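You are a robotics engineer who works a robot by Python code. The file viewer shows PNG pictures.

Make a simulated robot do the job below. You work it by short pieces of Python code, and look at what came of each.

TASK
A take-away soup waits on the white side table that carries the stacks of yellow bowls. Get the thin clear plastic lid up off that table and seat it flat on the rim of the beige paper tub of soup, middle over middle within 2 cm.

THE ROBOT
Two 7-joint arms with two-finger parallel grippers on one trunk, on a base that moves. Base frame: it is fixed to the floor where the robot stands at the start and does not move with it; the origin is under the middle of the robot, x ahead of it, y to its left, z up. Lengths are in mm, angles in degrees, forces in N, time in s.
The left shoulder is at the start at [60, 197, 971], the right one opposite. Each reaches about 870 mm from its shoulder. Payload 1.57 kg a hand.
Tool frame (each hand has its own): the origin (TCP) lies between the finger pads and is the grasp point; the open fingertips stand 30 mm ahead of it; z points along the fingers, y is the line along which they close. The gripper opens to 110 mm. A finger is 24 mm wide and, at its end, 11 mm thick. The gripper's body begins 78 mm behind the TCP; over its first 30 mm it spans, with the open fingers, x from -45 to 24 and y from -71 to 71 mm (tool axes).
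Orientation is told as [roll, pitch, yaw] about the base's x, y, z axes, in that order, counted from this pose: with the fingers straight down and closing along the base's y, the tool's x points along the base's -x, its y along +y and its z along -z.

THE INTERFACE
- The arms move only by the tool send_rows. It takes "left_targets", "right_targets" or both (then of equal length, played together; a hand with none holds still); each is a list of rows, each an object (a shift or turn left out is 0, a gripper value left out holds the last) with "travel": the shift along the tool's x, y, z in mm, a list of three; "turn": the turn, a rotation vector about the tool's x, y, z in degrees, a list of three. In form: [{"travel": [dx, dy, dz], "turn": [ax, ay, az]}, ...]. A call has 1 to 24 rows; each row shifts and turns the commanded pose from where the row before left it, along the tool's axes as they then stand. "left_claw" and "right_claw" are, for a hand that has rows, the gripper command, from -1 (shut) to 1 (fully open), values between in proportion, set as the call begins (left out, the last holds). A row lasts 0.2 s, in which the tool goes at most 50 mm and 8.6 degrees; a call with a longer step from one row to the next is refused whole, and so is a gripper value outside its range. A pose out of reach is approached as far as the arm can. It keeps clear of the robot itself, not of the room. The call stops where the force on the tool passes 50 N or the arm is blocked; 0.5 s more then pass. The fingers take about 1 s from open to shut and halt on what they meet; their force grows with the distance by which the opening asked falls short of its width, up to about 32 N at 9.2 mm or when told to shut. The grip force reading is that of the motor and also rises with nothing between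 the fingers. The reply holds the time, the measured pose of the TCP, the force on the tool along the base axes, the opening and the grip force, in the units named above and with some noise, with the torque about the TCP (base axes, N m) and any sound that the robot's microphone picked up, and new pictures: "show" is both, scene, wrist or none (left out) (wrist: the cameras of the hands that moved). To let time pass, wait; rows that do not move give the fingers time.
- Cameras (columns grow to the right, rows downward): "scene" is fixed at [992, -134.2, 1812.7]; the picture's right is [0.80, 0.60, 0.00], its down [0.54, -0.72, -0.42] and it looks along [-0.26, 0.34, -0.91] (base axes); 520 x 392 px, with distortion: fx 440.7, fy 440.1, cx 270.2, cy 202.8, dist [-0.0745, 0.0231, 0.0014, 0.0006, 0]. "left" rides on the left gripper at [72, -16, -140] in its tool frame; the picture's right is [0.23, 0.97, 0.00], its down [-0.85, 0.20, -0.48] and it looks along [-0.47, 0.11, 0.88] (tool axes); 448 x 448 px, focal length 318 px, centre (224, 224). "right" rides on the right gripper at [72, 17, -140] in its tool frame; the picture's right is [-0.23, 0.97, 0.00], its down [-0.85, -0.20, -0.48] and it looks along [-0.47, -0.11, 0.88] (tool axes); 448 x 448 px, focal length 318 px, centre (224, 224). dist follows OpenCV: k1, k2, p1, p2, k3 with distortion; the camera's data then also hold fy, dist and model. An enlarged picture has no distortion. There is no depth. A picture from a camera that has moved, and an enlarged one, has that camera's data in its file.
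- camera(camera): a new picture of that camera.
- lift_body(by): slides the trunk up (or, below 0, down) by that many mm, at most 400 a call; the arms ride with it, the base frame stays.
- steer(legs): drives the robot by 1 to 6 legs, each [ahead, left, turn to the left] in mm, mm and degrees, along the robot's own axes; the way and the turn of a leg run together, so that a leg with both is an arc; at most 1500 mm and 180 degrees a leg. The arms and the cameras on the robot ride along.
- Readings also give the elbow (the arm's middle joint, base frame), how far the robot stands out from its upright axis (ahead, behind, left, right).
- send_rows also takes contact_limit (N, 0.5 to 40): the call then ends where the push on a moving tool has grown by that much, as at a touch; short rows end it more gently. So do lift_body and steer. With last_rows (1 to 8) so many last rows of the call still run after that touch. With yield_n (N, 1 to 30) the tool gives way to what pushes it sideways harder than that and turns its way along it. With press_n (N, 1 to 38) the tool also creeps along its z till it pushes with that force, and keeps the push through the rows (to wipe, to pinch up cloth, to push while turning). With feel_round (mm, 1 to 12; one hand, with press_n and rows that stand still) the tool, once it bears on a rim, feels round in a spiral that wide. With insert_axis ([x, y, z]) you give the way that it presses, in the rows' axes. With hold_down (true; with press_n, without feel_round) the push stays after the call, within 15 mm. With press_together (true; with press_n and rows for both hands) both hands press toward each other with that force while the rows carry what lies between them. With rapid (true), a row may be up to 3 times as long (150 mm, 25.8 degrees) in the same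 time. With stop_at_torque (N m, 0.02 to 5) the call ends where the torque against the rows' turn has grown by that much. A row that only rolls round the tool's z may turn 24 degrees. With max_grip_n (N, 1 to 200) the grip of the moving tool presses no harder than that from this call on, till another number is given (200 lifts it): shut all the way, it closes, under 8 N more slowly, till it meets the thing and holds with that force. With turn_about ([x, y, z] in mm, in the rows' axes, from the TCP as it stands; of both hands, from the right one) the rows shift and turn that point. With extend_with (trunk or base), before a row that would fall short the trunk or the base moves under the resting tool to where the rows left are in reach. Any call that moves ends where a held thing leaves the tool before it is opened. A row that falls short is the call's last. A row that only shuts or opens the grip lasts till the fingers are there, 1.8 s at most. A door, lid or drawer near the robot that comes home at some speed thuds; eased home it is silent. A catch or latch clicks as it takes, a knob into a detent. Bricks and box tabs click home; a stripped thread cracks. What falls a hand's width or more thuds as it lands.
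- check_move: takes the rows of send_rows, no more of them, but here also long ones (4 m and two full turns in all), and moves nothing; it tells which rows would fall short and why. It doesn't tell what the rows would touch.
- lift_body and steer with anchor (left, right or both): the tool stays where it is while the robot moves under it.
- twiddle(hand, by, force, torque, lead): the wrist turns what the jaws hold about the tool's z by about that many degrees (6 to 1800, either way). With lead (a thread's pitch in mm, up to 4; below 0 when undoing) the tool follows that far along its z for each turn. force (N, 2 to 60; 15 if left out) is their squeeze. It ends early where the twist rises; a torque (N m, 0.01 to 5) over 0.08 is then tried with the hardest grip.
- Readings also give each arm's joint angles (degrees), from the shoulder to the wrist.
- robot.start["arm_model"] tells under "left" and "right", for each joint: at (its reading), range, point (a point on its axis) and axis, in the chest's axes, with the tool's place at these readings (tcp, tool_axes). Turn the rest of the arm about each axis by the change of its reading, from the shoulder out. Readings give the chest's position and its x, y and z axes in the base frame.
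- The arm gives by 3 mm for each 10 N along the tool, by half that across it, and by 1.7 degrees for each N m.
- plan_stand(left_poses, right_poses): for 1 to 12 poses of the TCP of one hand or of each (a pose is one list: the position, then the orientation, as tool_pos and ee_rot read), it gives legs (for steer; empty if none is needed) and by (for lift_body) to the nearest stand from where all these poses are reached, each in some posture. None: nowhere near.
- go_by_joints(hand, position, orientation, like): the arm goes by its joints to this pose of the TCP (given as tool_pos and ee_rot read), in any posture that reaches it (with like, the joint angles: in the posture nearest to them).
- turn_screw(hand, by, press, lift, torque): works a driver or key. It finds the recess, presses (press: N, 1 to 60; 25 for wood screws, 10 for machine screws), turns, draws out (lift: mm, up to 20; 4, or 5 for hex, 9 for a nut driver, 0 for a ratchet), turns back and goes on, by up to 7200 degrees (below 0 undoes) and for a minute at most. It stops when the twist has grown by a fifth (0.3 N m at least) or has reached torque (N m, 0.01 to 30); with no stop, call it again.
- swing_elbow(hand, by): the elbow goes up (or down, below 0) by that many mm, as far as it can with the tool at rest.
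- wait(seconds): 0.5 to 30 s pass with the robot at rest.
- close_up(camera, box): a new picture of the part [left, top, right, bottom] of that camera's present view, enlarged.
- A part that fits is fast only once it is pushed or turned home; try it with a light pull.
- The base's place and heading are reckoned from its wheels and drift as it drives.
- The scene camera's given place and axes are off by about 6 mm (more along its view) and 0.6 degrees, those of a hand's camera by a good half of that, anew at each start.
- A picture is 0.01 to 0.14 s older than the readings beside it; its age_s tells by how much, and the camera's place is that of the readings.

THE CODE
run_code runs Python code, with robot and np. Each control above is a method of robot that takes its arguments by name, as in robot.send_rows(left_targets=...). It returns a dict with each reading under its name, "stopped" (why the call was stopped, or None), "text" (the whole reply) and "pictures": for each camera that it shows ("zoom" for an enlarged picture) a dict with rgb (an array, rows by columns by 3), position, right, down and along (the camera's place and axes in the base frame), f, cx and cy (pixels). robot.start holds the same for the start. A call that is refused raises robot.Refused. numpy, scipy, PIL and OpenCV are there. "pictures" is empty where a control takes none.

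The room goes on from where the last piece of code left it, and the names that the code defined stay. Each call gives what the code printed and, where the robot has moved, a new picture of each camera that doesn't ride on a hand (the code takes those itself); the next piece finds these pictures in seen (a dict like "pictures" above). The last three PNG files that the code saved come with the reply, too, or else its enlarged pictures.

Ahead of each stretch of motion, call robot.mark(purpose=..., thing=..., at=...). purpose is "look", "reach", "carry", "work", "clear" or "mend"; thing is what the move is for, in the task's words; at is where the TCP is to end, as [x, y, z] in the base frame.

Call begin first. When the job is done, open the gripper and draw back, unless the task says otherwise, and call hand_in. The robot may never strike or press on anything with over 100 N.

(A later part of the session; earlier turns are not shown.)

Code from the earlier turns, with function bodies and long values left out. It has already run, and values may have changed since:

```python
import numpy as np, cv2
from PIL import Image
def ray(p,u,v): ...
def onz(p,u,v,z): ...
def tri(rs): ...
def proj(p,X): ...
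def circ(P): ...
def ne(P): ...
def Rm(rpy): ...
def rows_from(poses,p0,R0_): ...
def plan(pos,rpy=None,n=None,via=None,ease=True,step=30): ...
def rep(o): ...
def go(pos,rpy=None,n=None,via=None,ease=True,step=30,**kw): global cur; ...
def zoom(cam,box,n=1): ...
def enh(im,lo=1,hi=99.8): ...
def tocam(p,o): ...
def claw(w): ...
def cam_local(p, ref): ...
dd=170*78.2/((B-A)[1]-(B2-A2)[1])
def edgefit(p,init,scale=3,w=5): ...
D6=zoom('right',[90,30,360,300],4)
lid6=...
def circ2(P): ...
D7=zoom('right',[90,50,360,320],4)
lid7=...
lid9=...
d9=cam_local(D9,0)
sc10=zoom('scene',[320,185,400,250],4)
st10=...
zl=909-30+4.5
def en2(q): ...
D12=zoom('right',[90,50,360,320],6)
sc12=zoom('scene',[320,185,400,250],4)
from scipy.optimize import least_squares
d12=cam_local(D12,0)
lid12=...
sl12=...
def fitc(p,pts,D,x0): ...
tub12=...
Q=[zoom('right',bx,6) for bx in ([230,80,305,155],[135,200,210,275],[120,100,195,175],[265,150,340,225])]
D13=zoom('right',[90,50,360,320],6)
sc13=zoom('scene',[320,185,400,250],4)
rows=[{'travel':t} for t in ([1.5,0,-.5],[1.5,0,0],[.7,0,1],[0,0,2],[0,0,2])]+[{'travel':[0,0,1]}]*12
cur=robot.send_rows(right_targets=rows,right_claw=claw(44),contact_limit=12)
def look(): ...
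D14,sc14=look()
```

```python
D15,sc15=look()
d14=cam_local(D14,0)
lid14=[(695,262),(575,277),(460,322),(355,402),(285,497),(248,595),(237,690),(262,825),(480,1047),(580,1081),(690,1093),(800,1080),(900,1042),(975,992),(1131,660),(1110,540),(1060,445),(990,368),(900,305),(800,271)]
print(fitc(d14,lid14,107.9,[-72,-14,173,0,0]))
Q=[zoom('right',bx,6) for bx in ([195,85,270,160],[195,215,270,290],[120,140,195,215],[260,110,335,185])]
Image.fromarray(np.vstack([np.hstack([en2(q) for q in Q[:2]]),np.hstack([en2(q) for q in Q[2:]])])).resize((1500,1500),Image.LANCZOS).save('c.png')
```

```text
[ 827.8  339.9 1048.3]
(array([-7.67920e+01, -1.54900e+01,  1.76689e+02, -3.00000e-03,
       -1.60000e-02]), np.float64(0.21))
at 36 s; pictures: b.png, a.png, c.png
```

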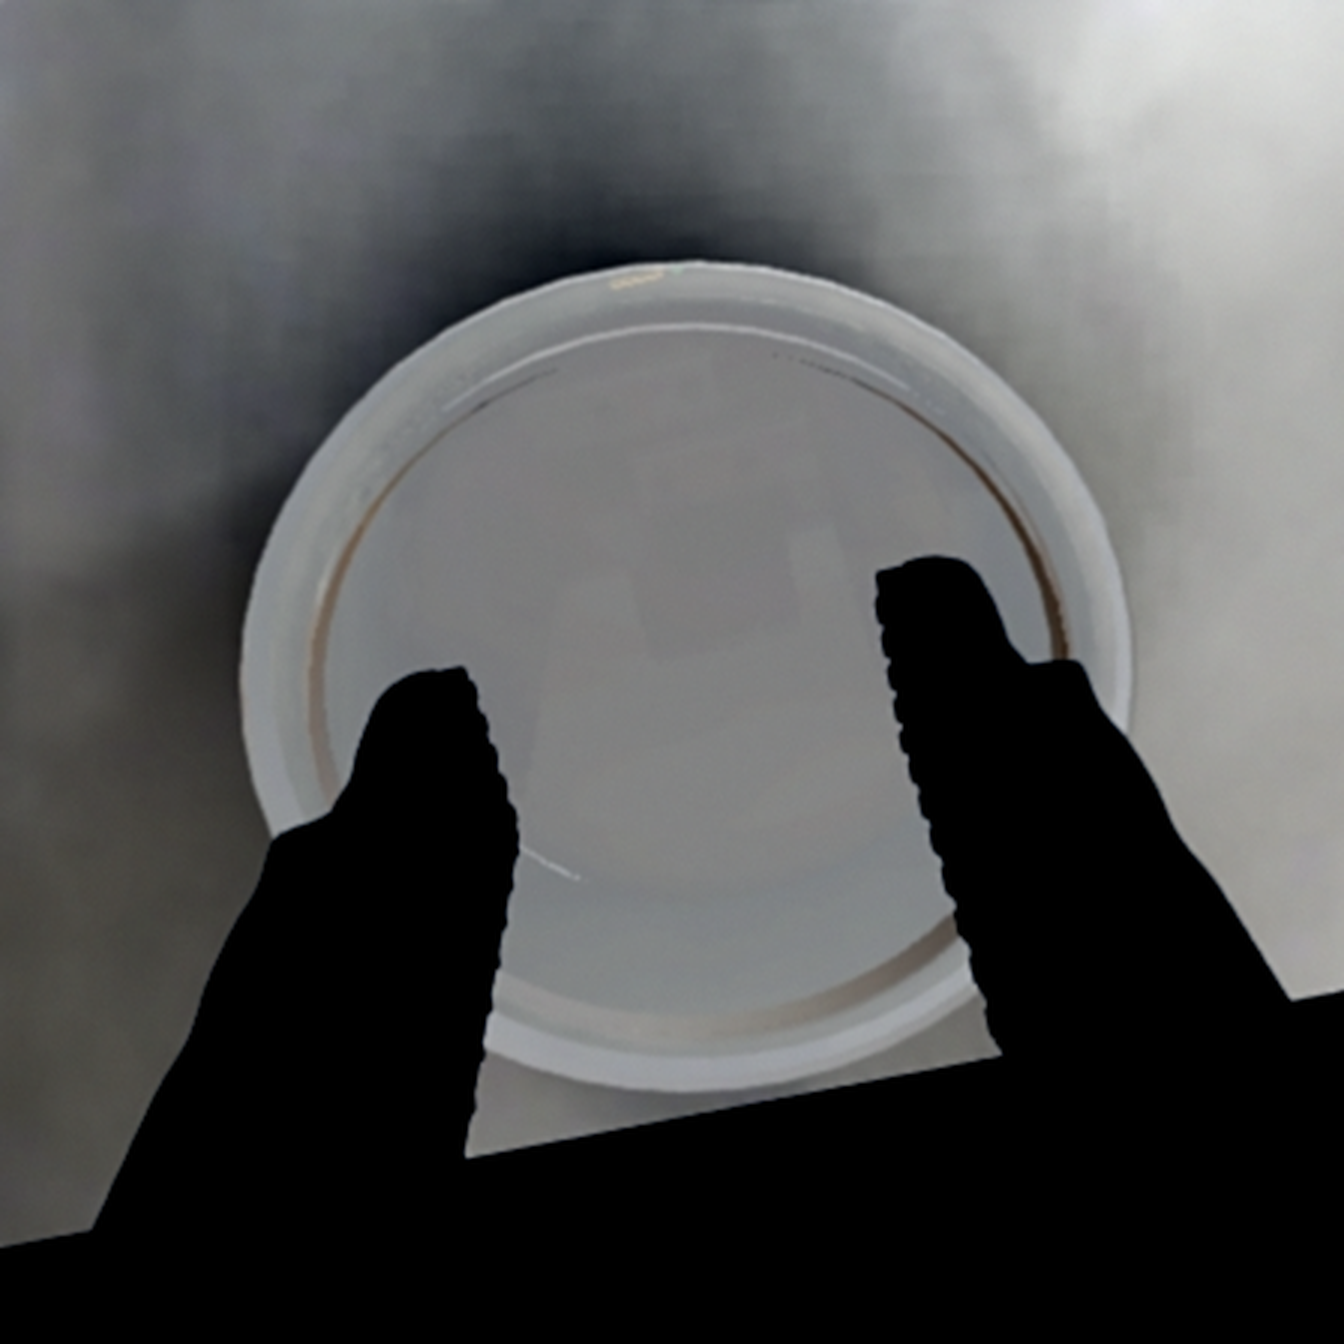

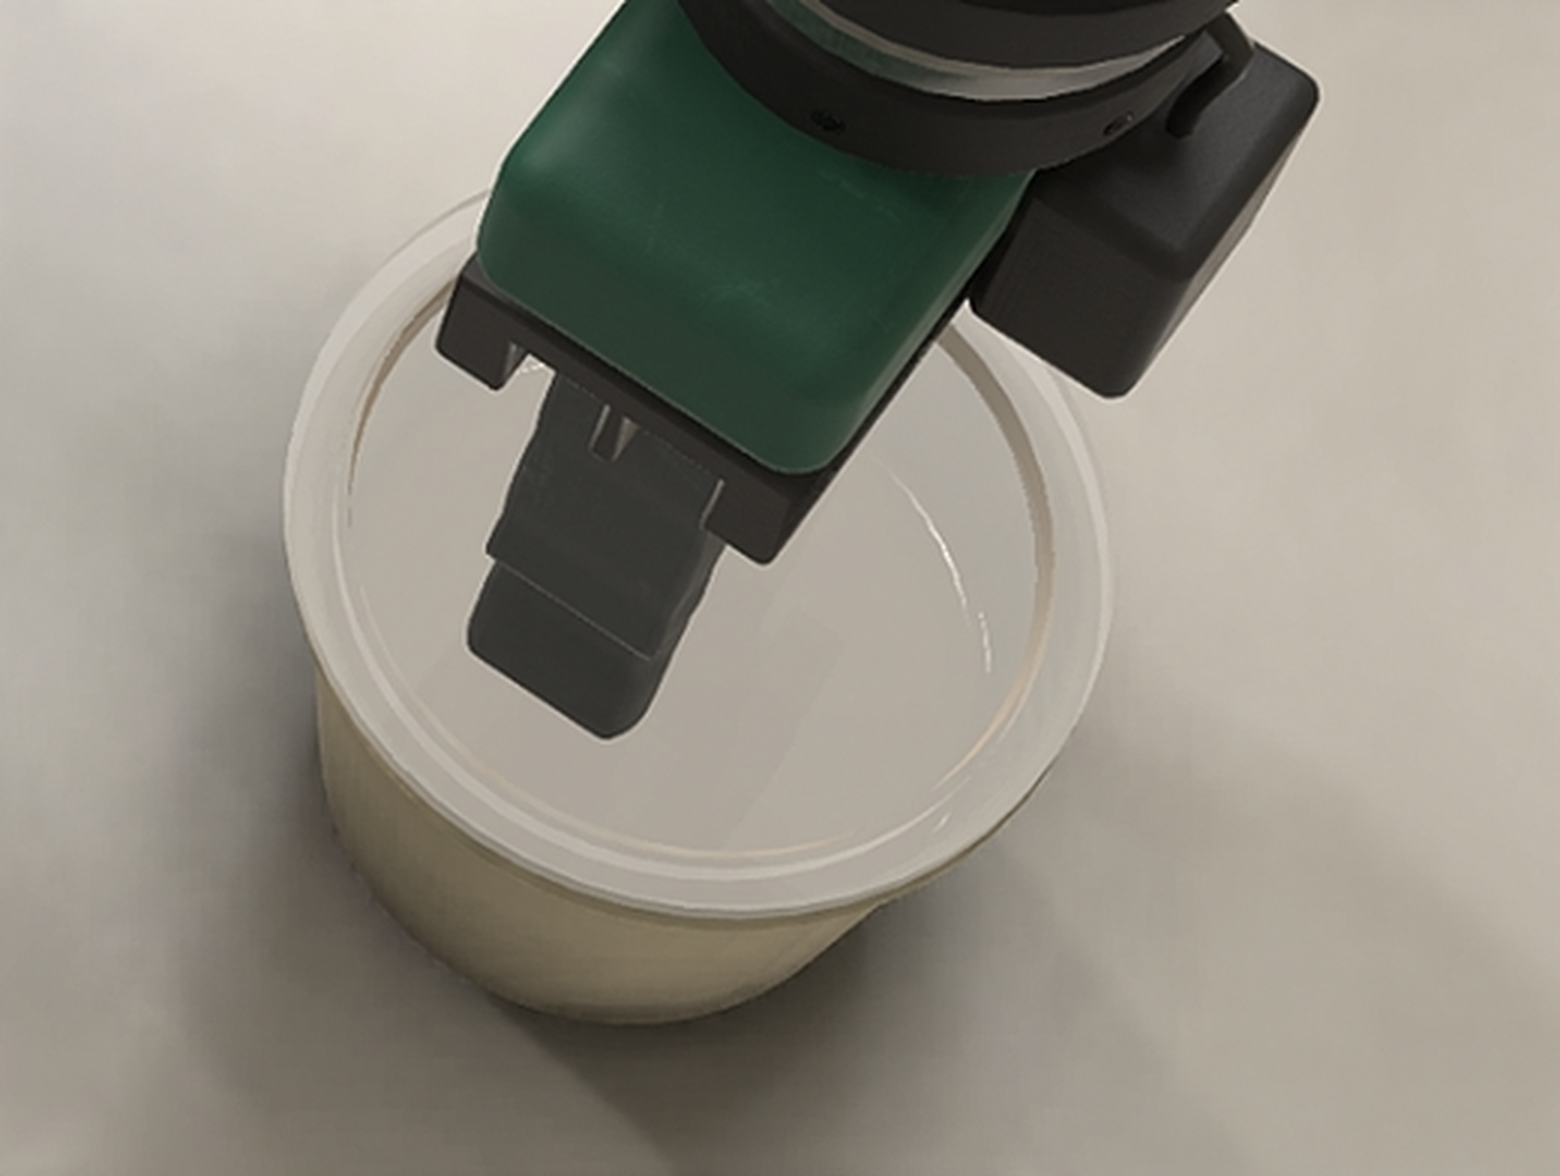

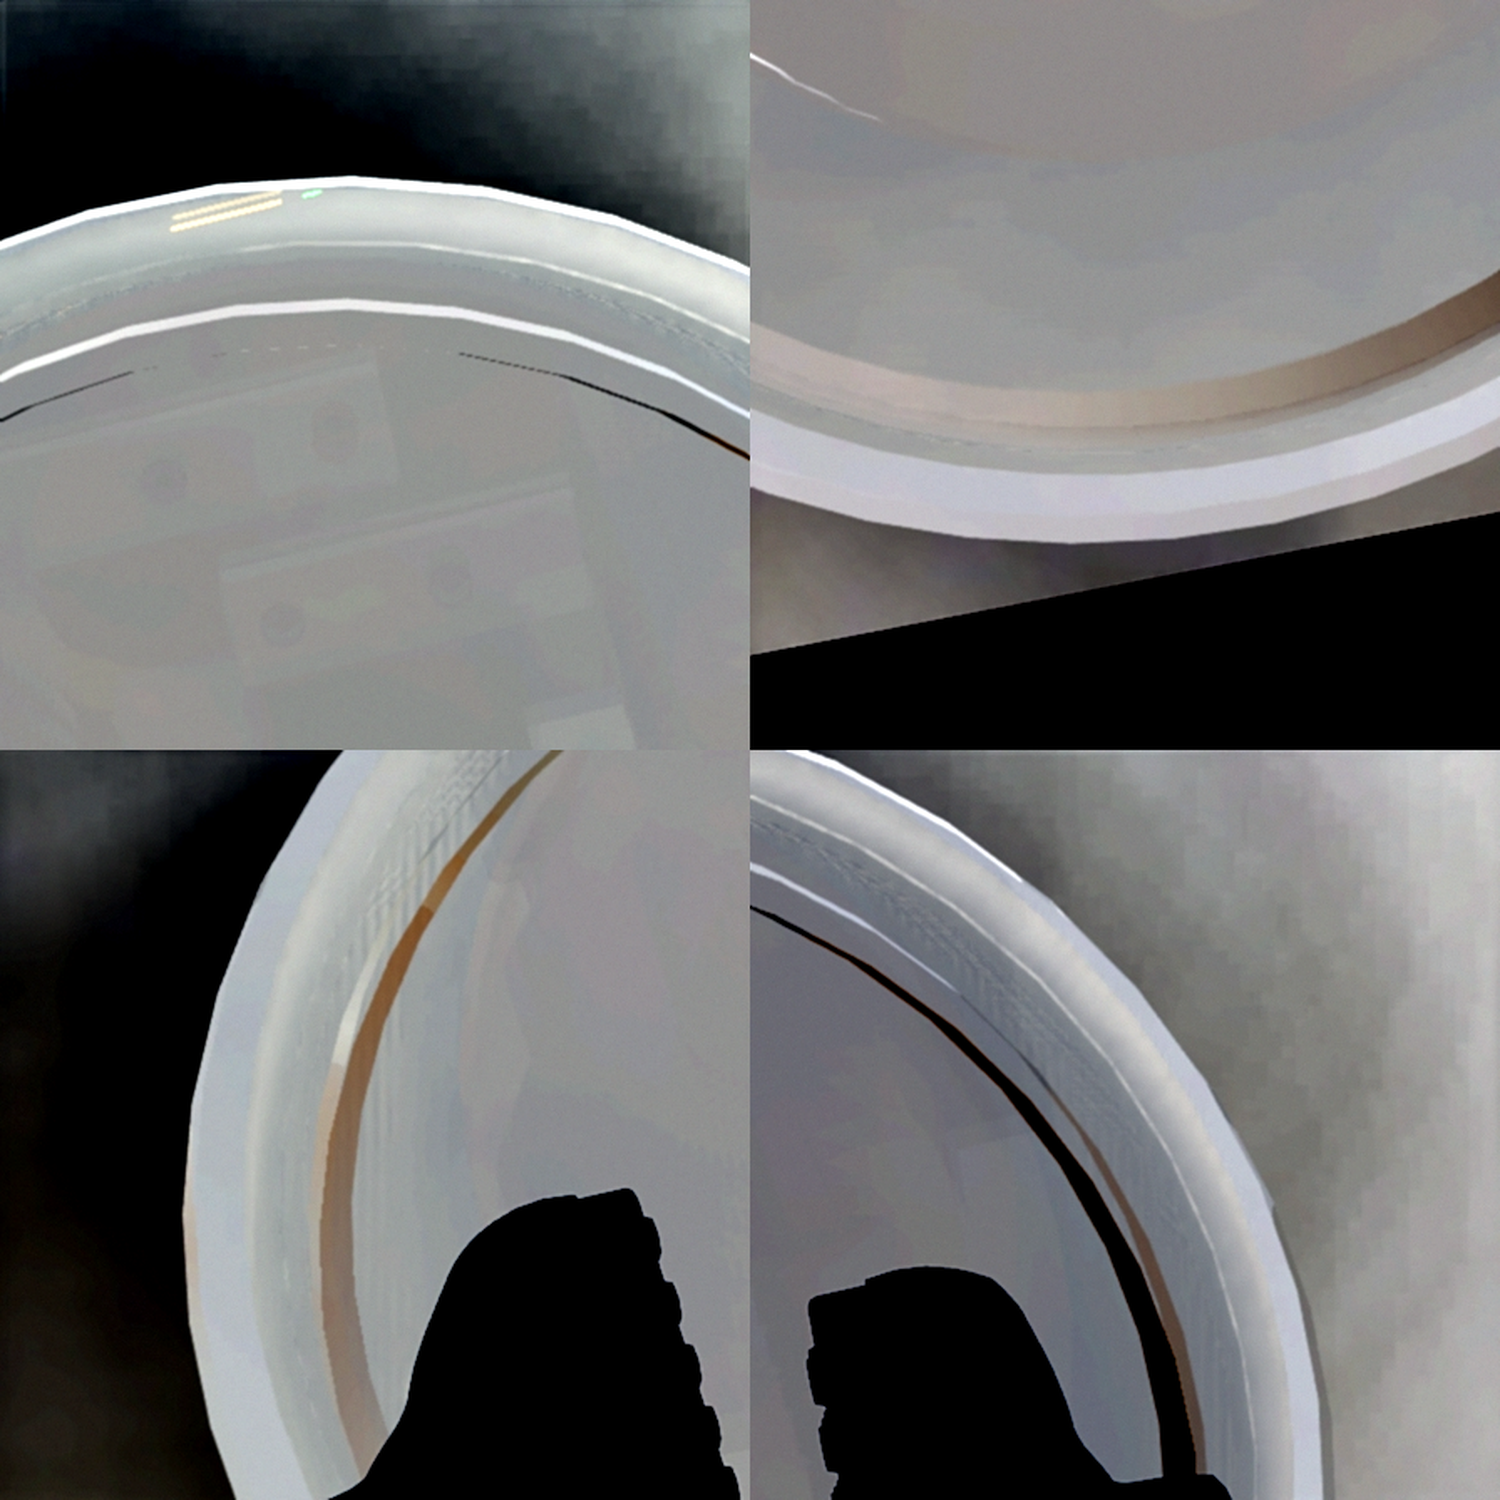

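```python
rows=[{'travel':[-.3,.35,1]}]*3+[{'travel':[0,0,1]}]*8
cur=robot.send_rows(right_targets=rows,contact_limit=15);rep(cur)
D16,sc16=look();print(cur['text'][-400:])
```

```text
{'stopped': None, 't': 38.2, 'right_tool_pos': [897.0, 323.1, 898.3], 'right_ee_rot': [-0.2, 0.1, -0.3], 'right_force': [-1.2, 0.9, 7.5], 'right_ft_torque': [-0.06, 0.12, 0.01], 'right_gripper_width': 44.6, 'right_grip_force': 0.1, 'right_joint angles': [-14.1, 9.1, 3.5, 112.1, -0.8, 59.0, 32.6], 'chest position': [476.9, 308.1, 971.1]} []
[ 826.3  341.5 1037.1]
 112.1, -0.8, 59.0, 32.6]
right_elbow: [658.7, 172.3, 1273.0]
right joints allow a turn about the tool's z of: [140.0, -210.0]
trunk travel left (down, up): [-466.0, 524.0]
robot x, y, heading: [477.7, 306.8, 14.5]
stands out: [461.0, 320.0, 399.0, 306.0]
chest position: [476.9, 308.1, 971.1]
chest axes: [[0.9683, 0.2497, -0.0008], [-0.2497, 0.9683, -0.0009], [0.0005, 0.0011, 1.0]]
stops so far: 1
at 38 s; pictures: scene, b.png, a.png
```

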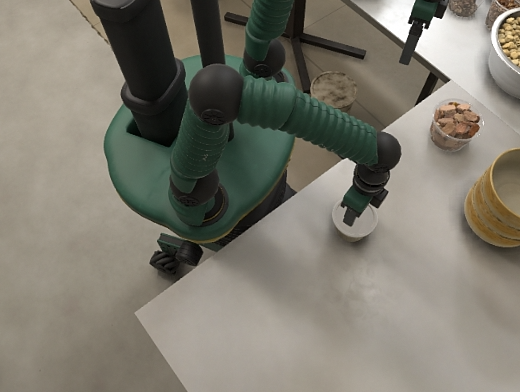

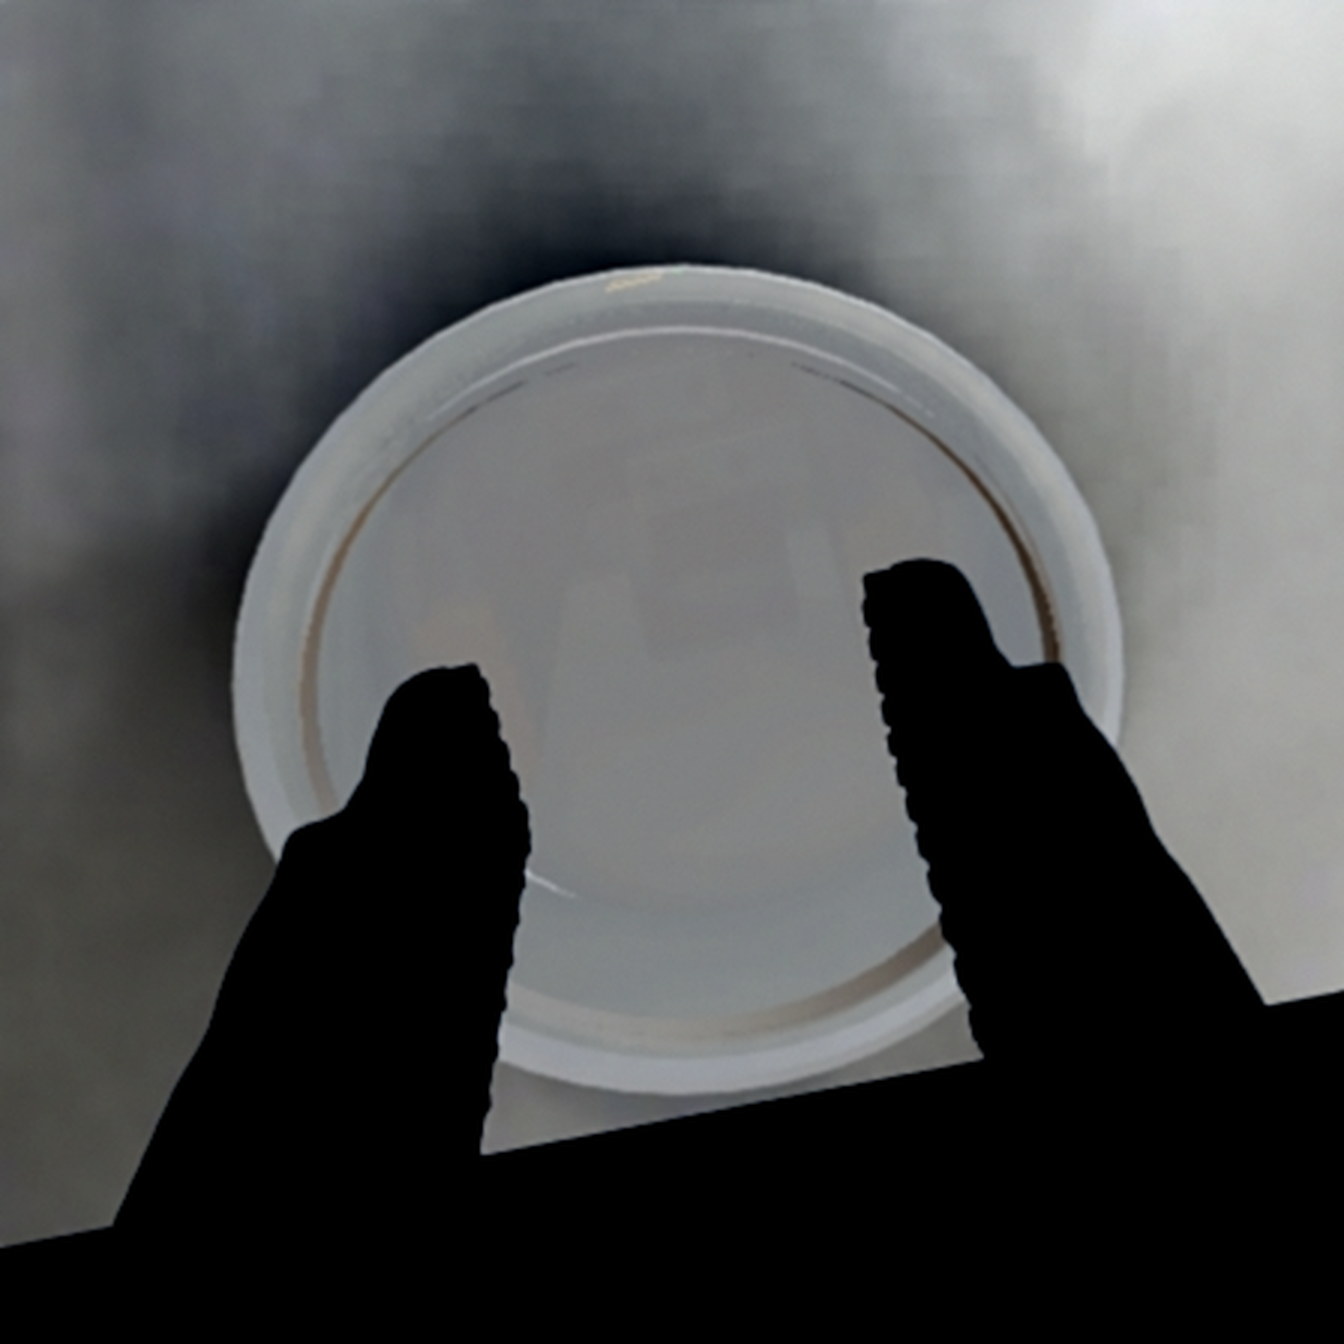

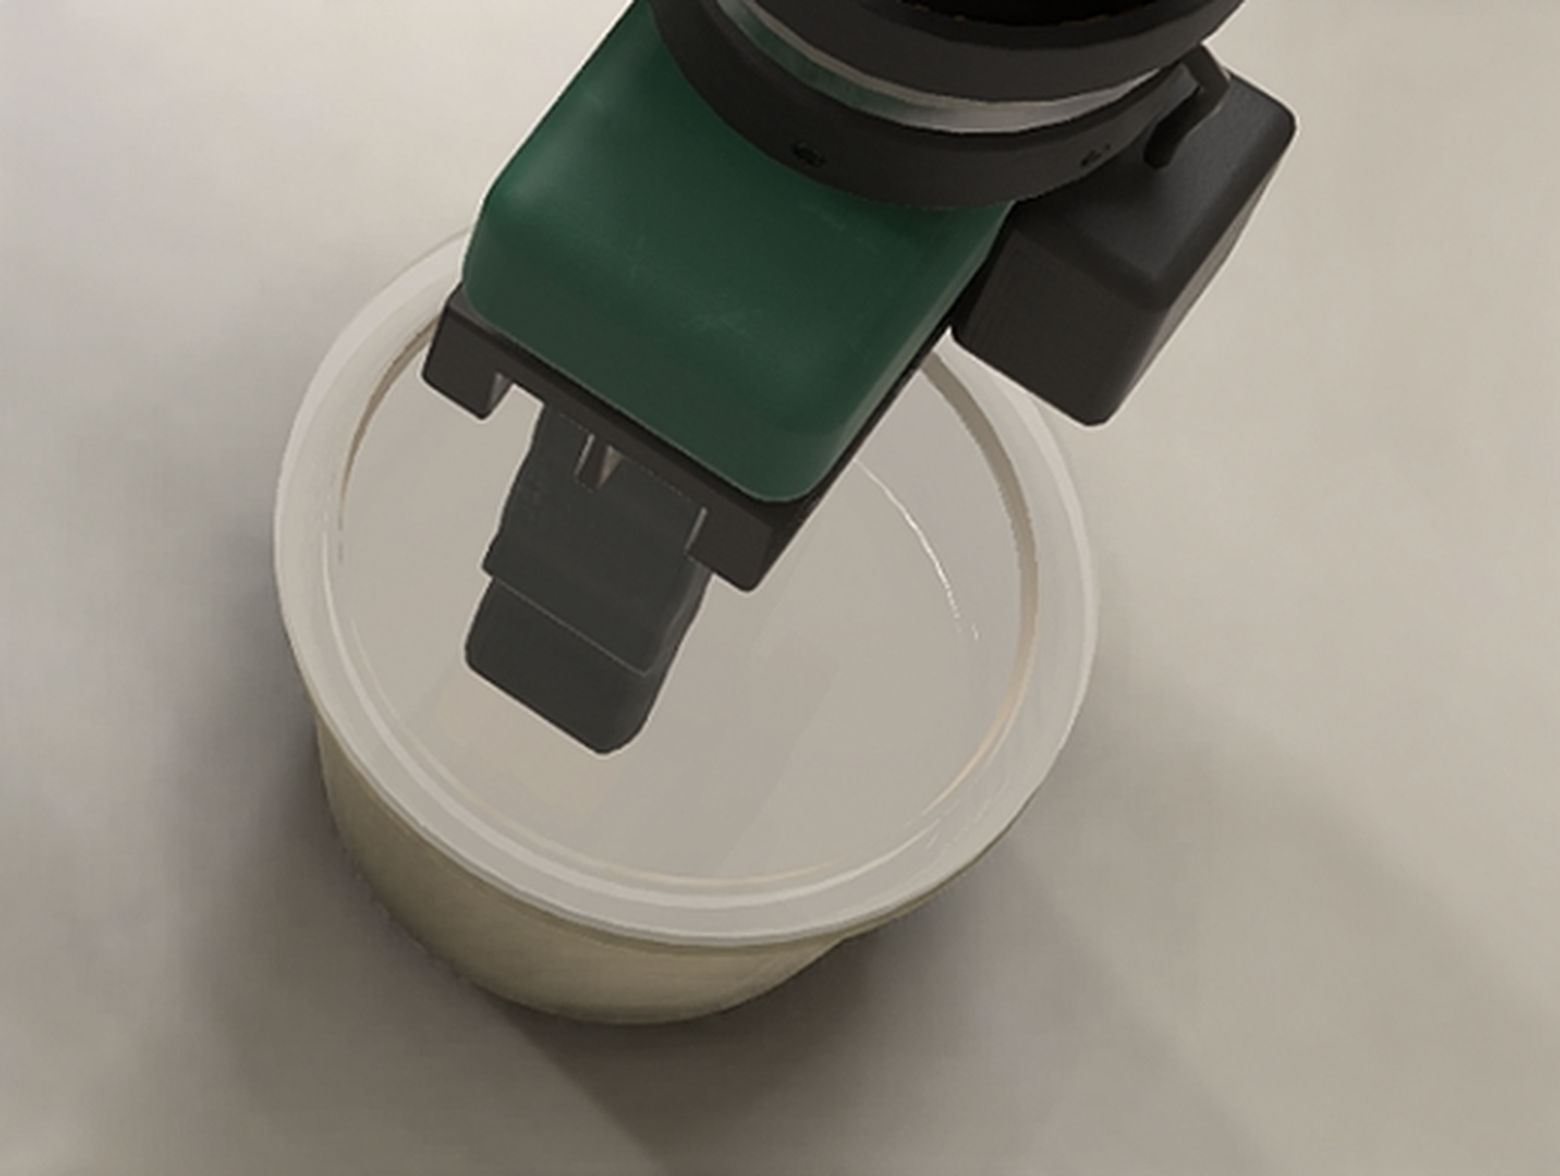

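```python
robot.mark(purpose='clear',thing='thin clear plastic lid',at=[897,323,935])
rows=[{'travel':[0,0,-z]} for z in (1.5,2,2,2,2,2,2.5,3,4,6,6,4)]
cur=robot.send_rows(right_targets=rows);rep(cur)
D17,sc17=look();print(cur['text'][-300:])
```

```text
{'stopped': None, 't': 40.9, 'right_tool_pos': [897.5, 322.2, 931.7], 'right_ee_rot': [-0.1, -0.1, -0.2], 'right_force': [0.2, -0.4, -0.2], 'right_ft_torque': [0.03, 0.01, 0.0], 'right_gripper_width': 44.6, 'right_grip_force': 0.1, 'right_joint angles': [-14.0, 6.5, 3.5, 108.7, -0.6, 64.8, 32.5], 'chest position': [477.6, 308.0, 971.0]} []
[ 825.3  340.1 1071.5]
ool's z of: [140.0, -200.0]
trunk travel left (down, up): [-466.0, 524.0]
robot x, y, heading: [477.8, 306.8, 14.5]
stands out: [458.0, 320.0, 398.0, 306.0]
chest position: [477.6, 308.0, 971.0]
chest axes: [[0.9683, 0.2497, -0.0015], [-0.2497, 0.9683, -0.0007], [0.0012, 0.001, 1.0]]
stops so far: 1
at 41 s; pictures: scene, b.png, a.png
```

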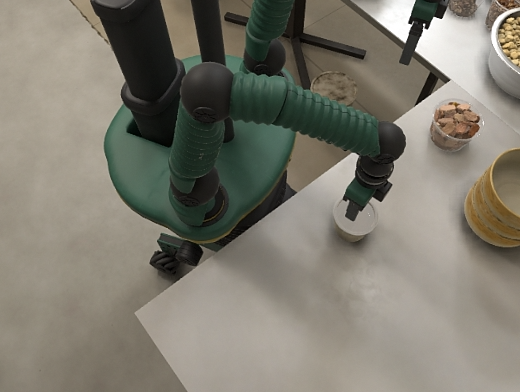

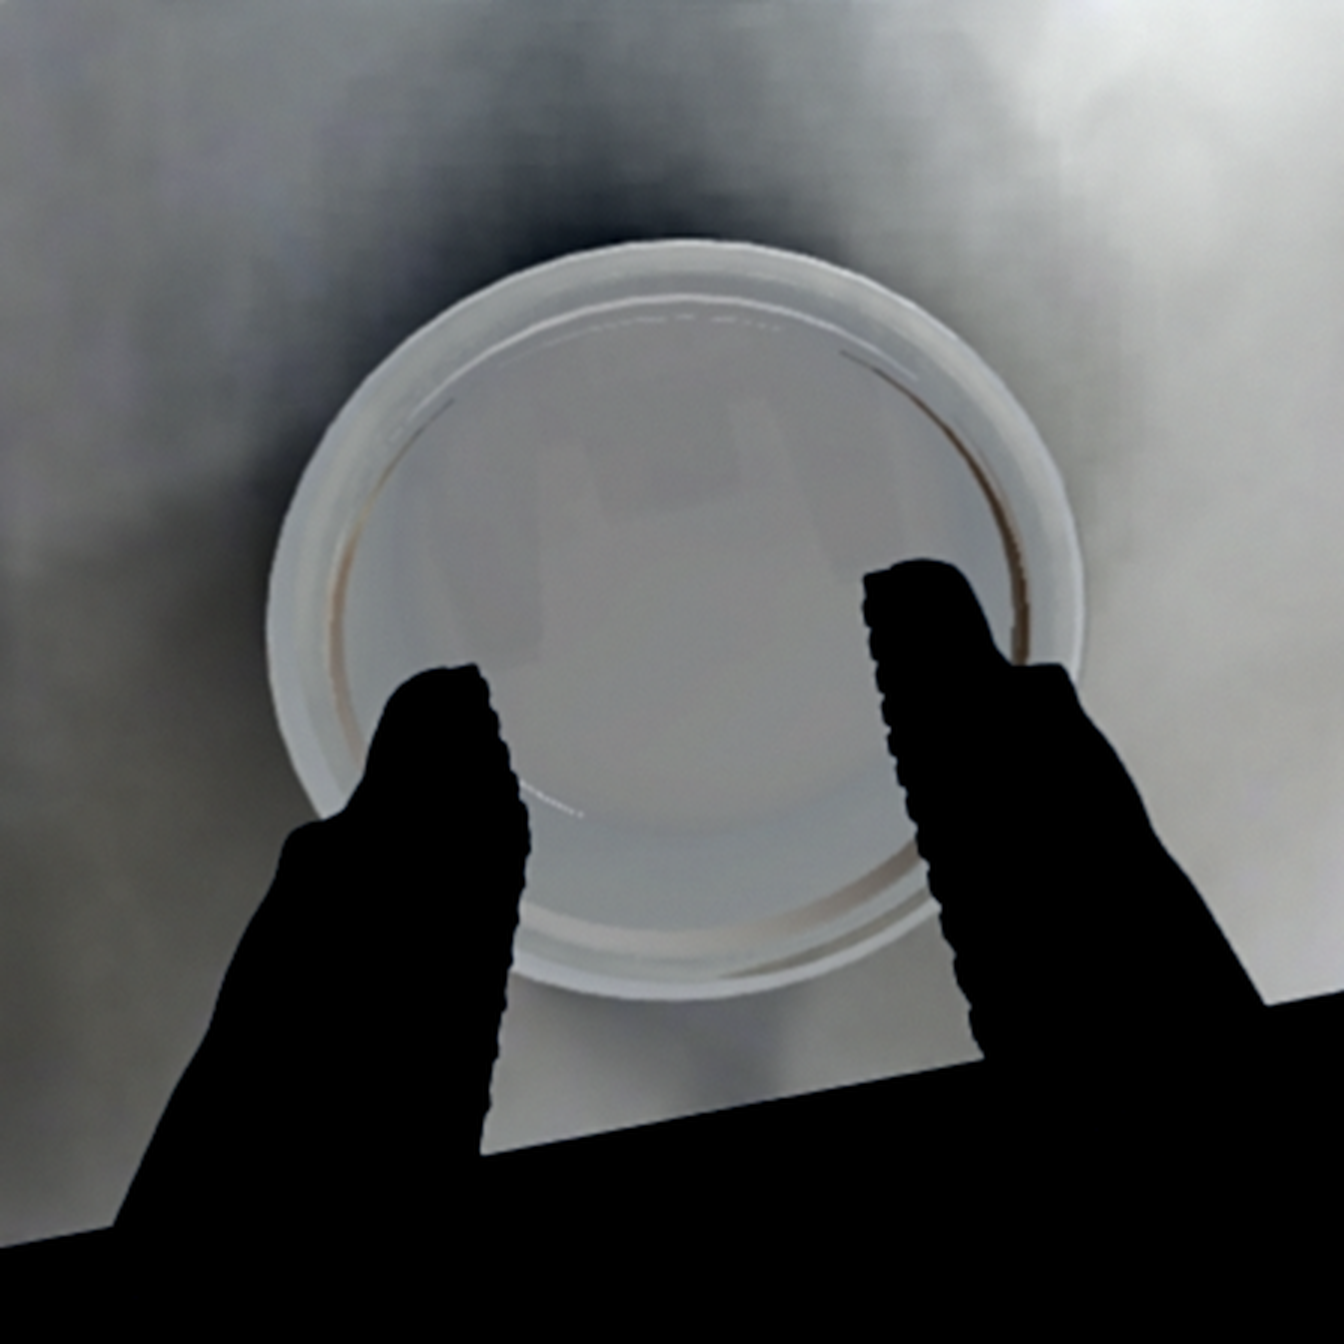

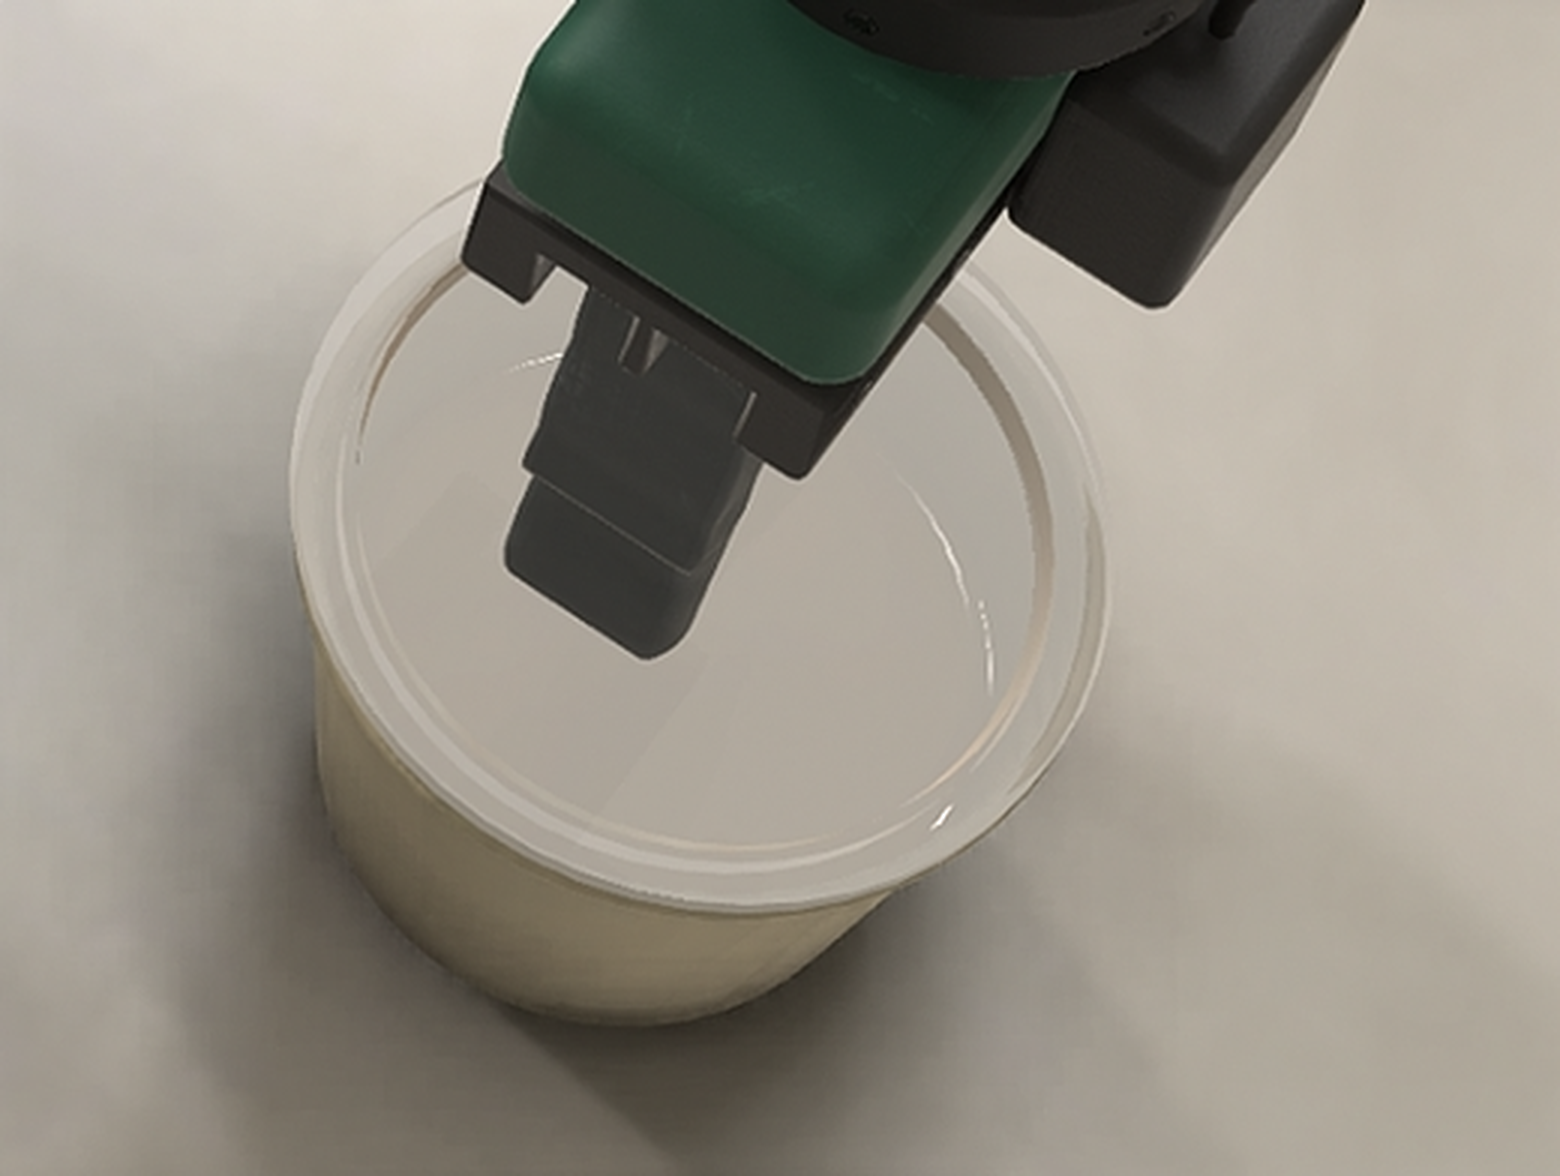

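```python
def autofit(p,init,w=4):
    return [(u*3,v*3) for u,v in edgefit(p,init,w=w)]
d17=cam_local(D17,0)
lid17=[(690,238),(580,252),(480,291),(390,358),(320,440),(280,530),(266,630),(280,730),(320,812),(520,975),(600,994),(680,1000),(780,989),(870,957),(935,918),(1083,640),(1076,530),(1045,440),(980,355),(900,291),(800,250)]
print(fitc(d17,lid17,107.9,[-72,-14,193,0,0]))
print('auto',fitc(d17,autofit(d17,lid17,2),107.9,[-72,-14,193,0,0]),'level ref',fitc(cam_local(D7,0),autofit(D7,lid7,2),107.9,[-72,-14,173,0,0]),fitc(cam_local(D6,0),autofit(D6,lid6,2),107.9,[-52,-14,173,0,0]))
D18,sc18=look()
Image.fromarray(np.clip((D18['rgb']-D18['rgb'][150,230])*5+100,0,255).astype(np.uint8)).resize((1344,1344),Image.LANCZOS).save('b.png')
Image.fromarray(np.dstack([sc10['rgb'].mean(2),sc18['rgb'].mean(2),sc18['rgb'].mean(2)]).astype(np.uint8)).resize((1560,1176),Image.LANCZOS).save('c.png')
```

```text
(array([-7.65260e+01, -1.60900e+01,  1.96627e+02,  4.40000e-02,
       -2.30000e-02]), np.float64(0.31))
auto (array([-7.66870e+01, -1.63100e+01,  1.96666e+02,  4.80000e-02,
       -1.30000e-02]), np.float64(0.41)) level ref (array([-7.22160e+01, -1.36440e+01,  1.72019e+02, -3.00000e-03,
       -3.00000e-03]), np.float64(0.09)) (array([-4.9948e+01, -1.5263e+01,  1.7961e+02, -5.0000e-03,  1.0000e-03]), np.float64(0.22))
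[ 825.3  340.1 1071.5]
at 41 s; pictures: a.png, b.png, c.png
```

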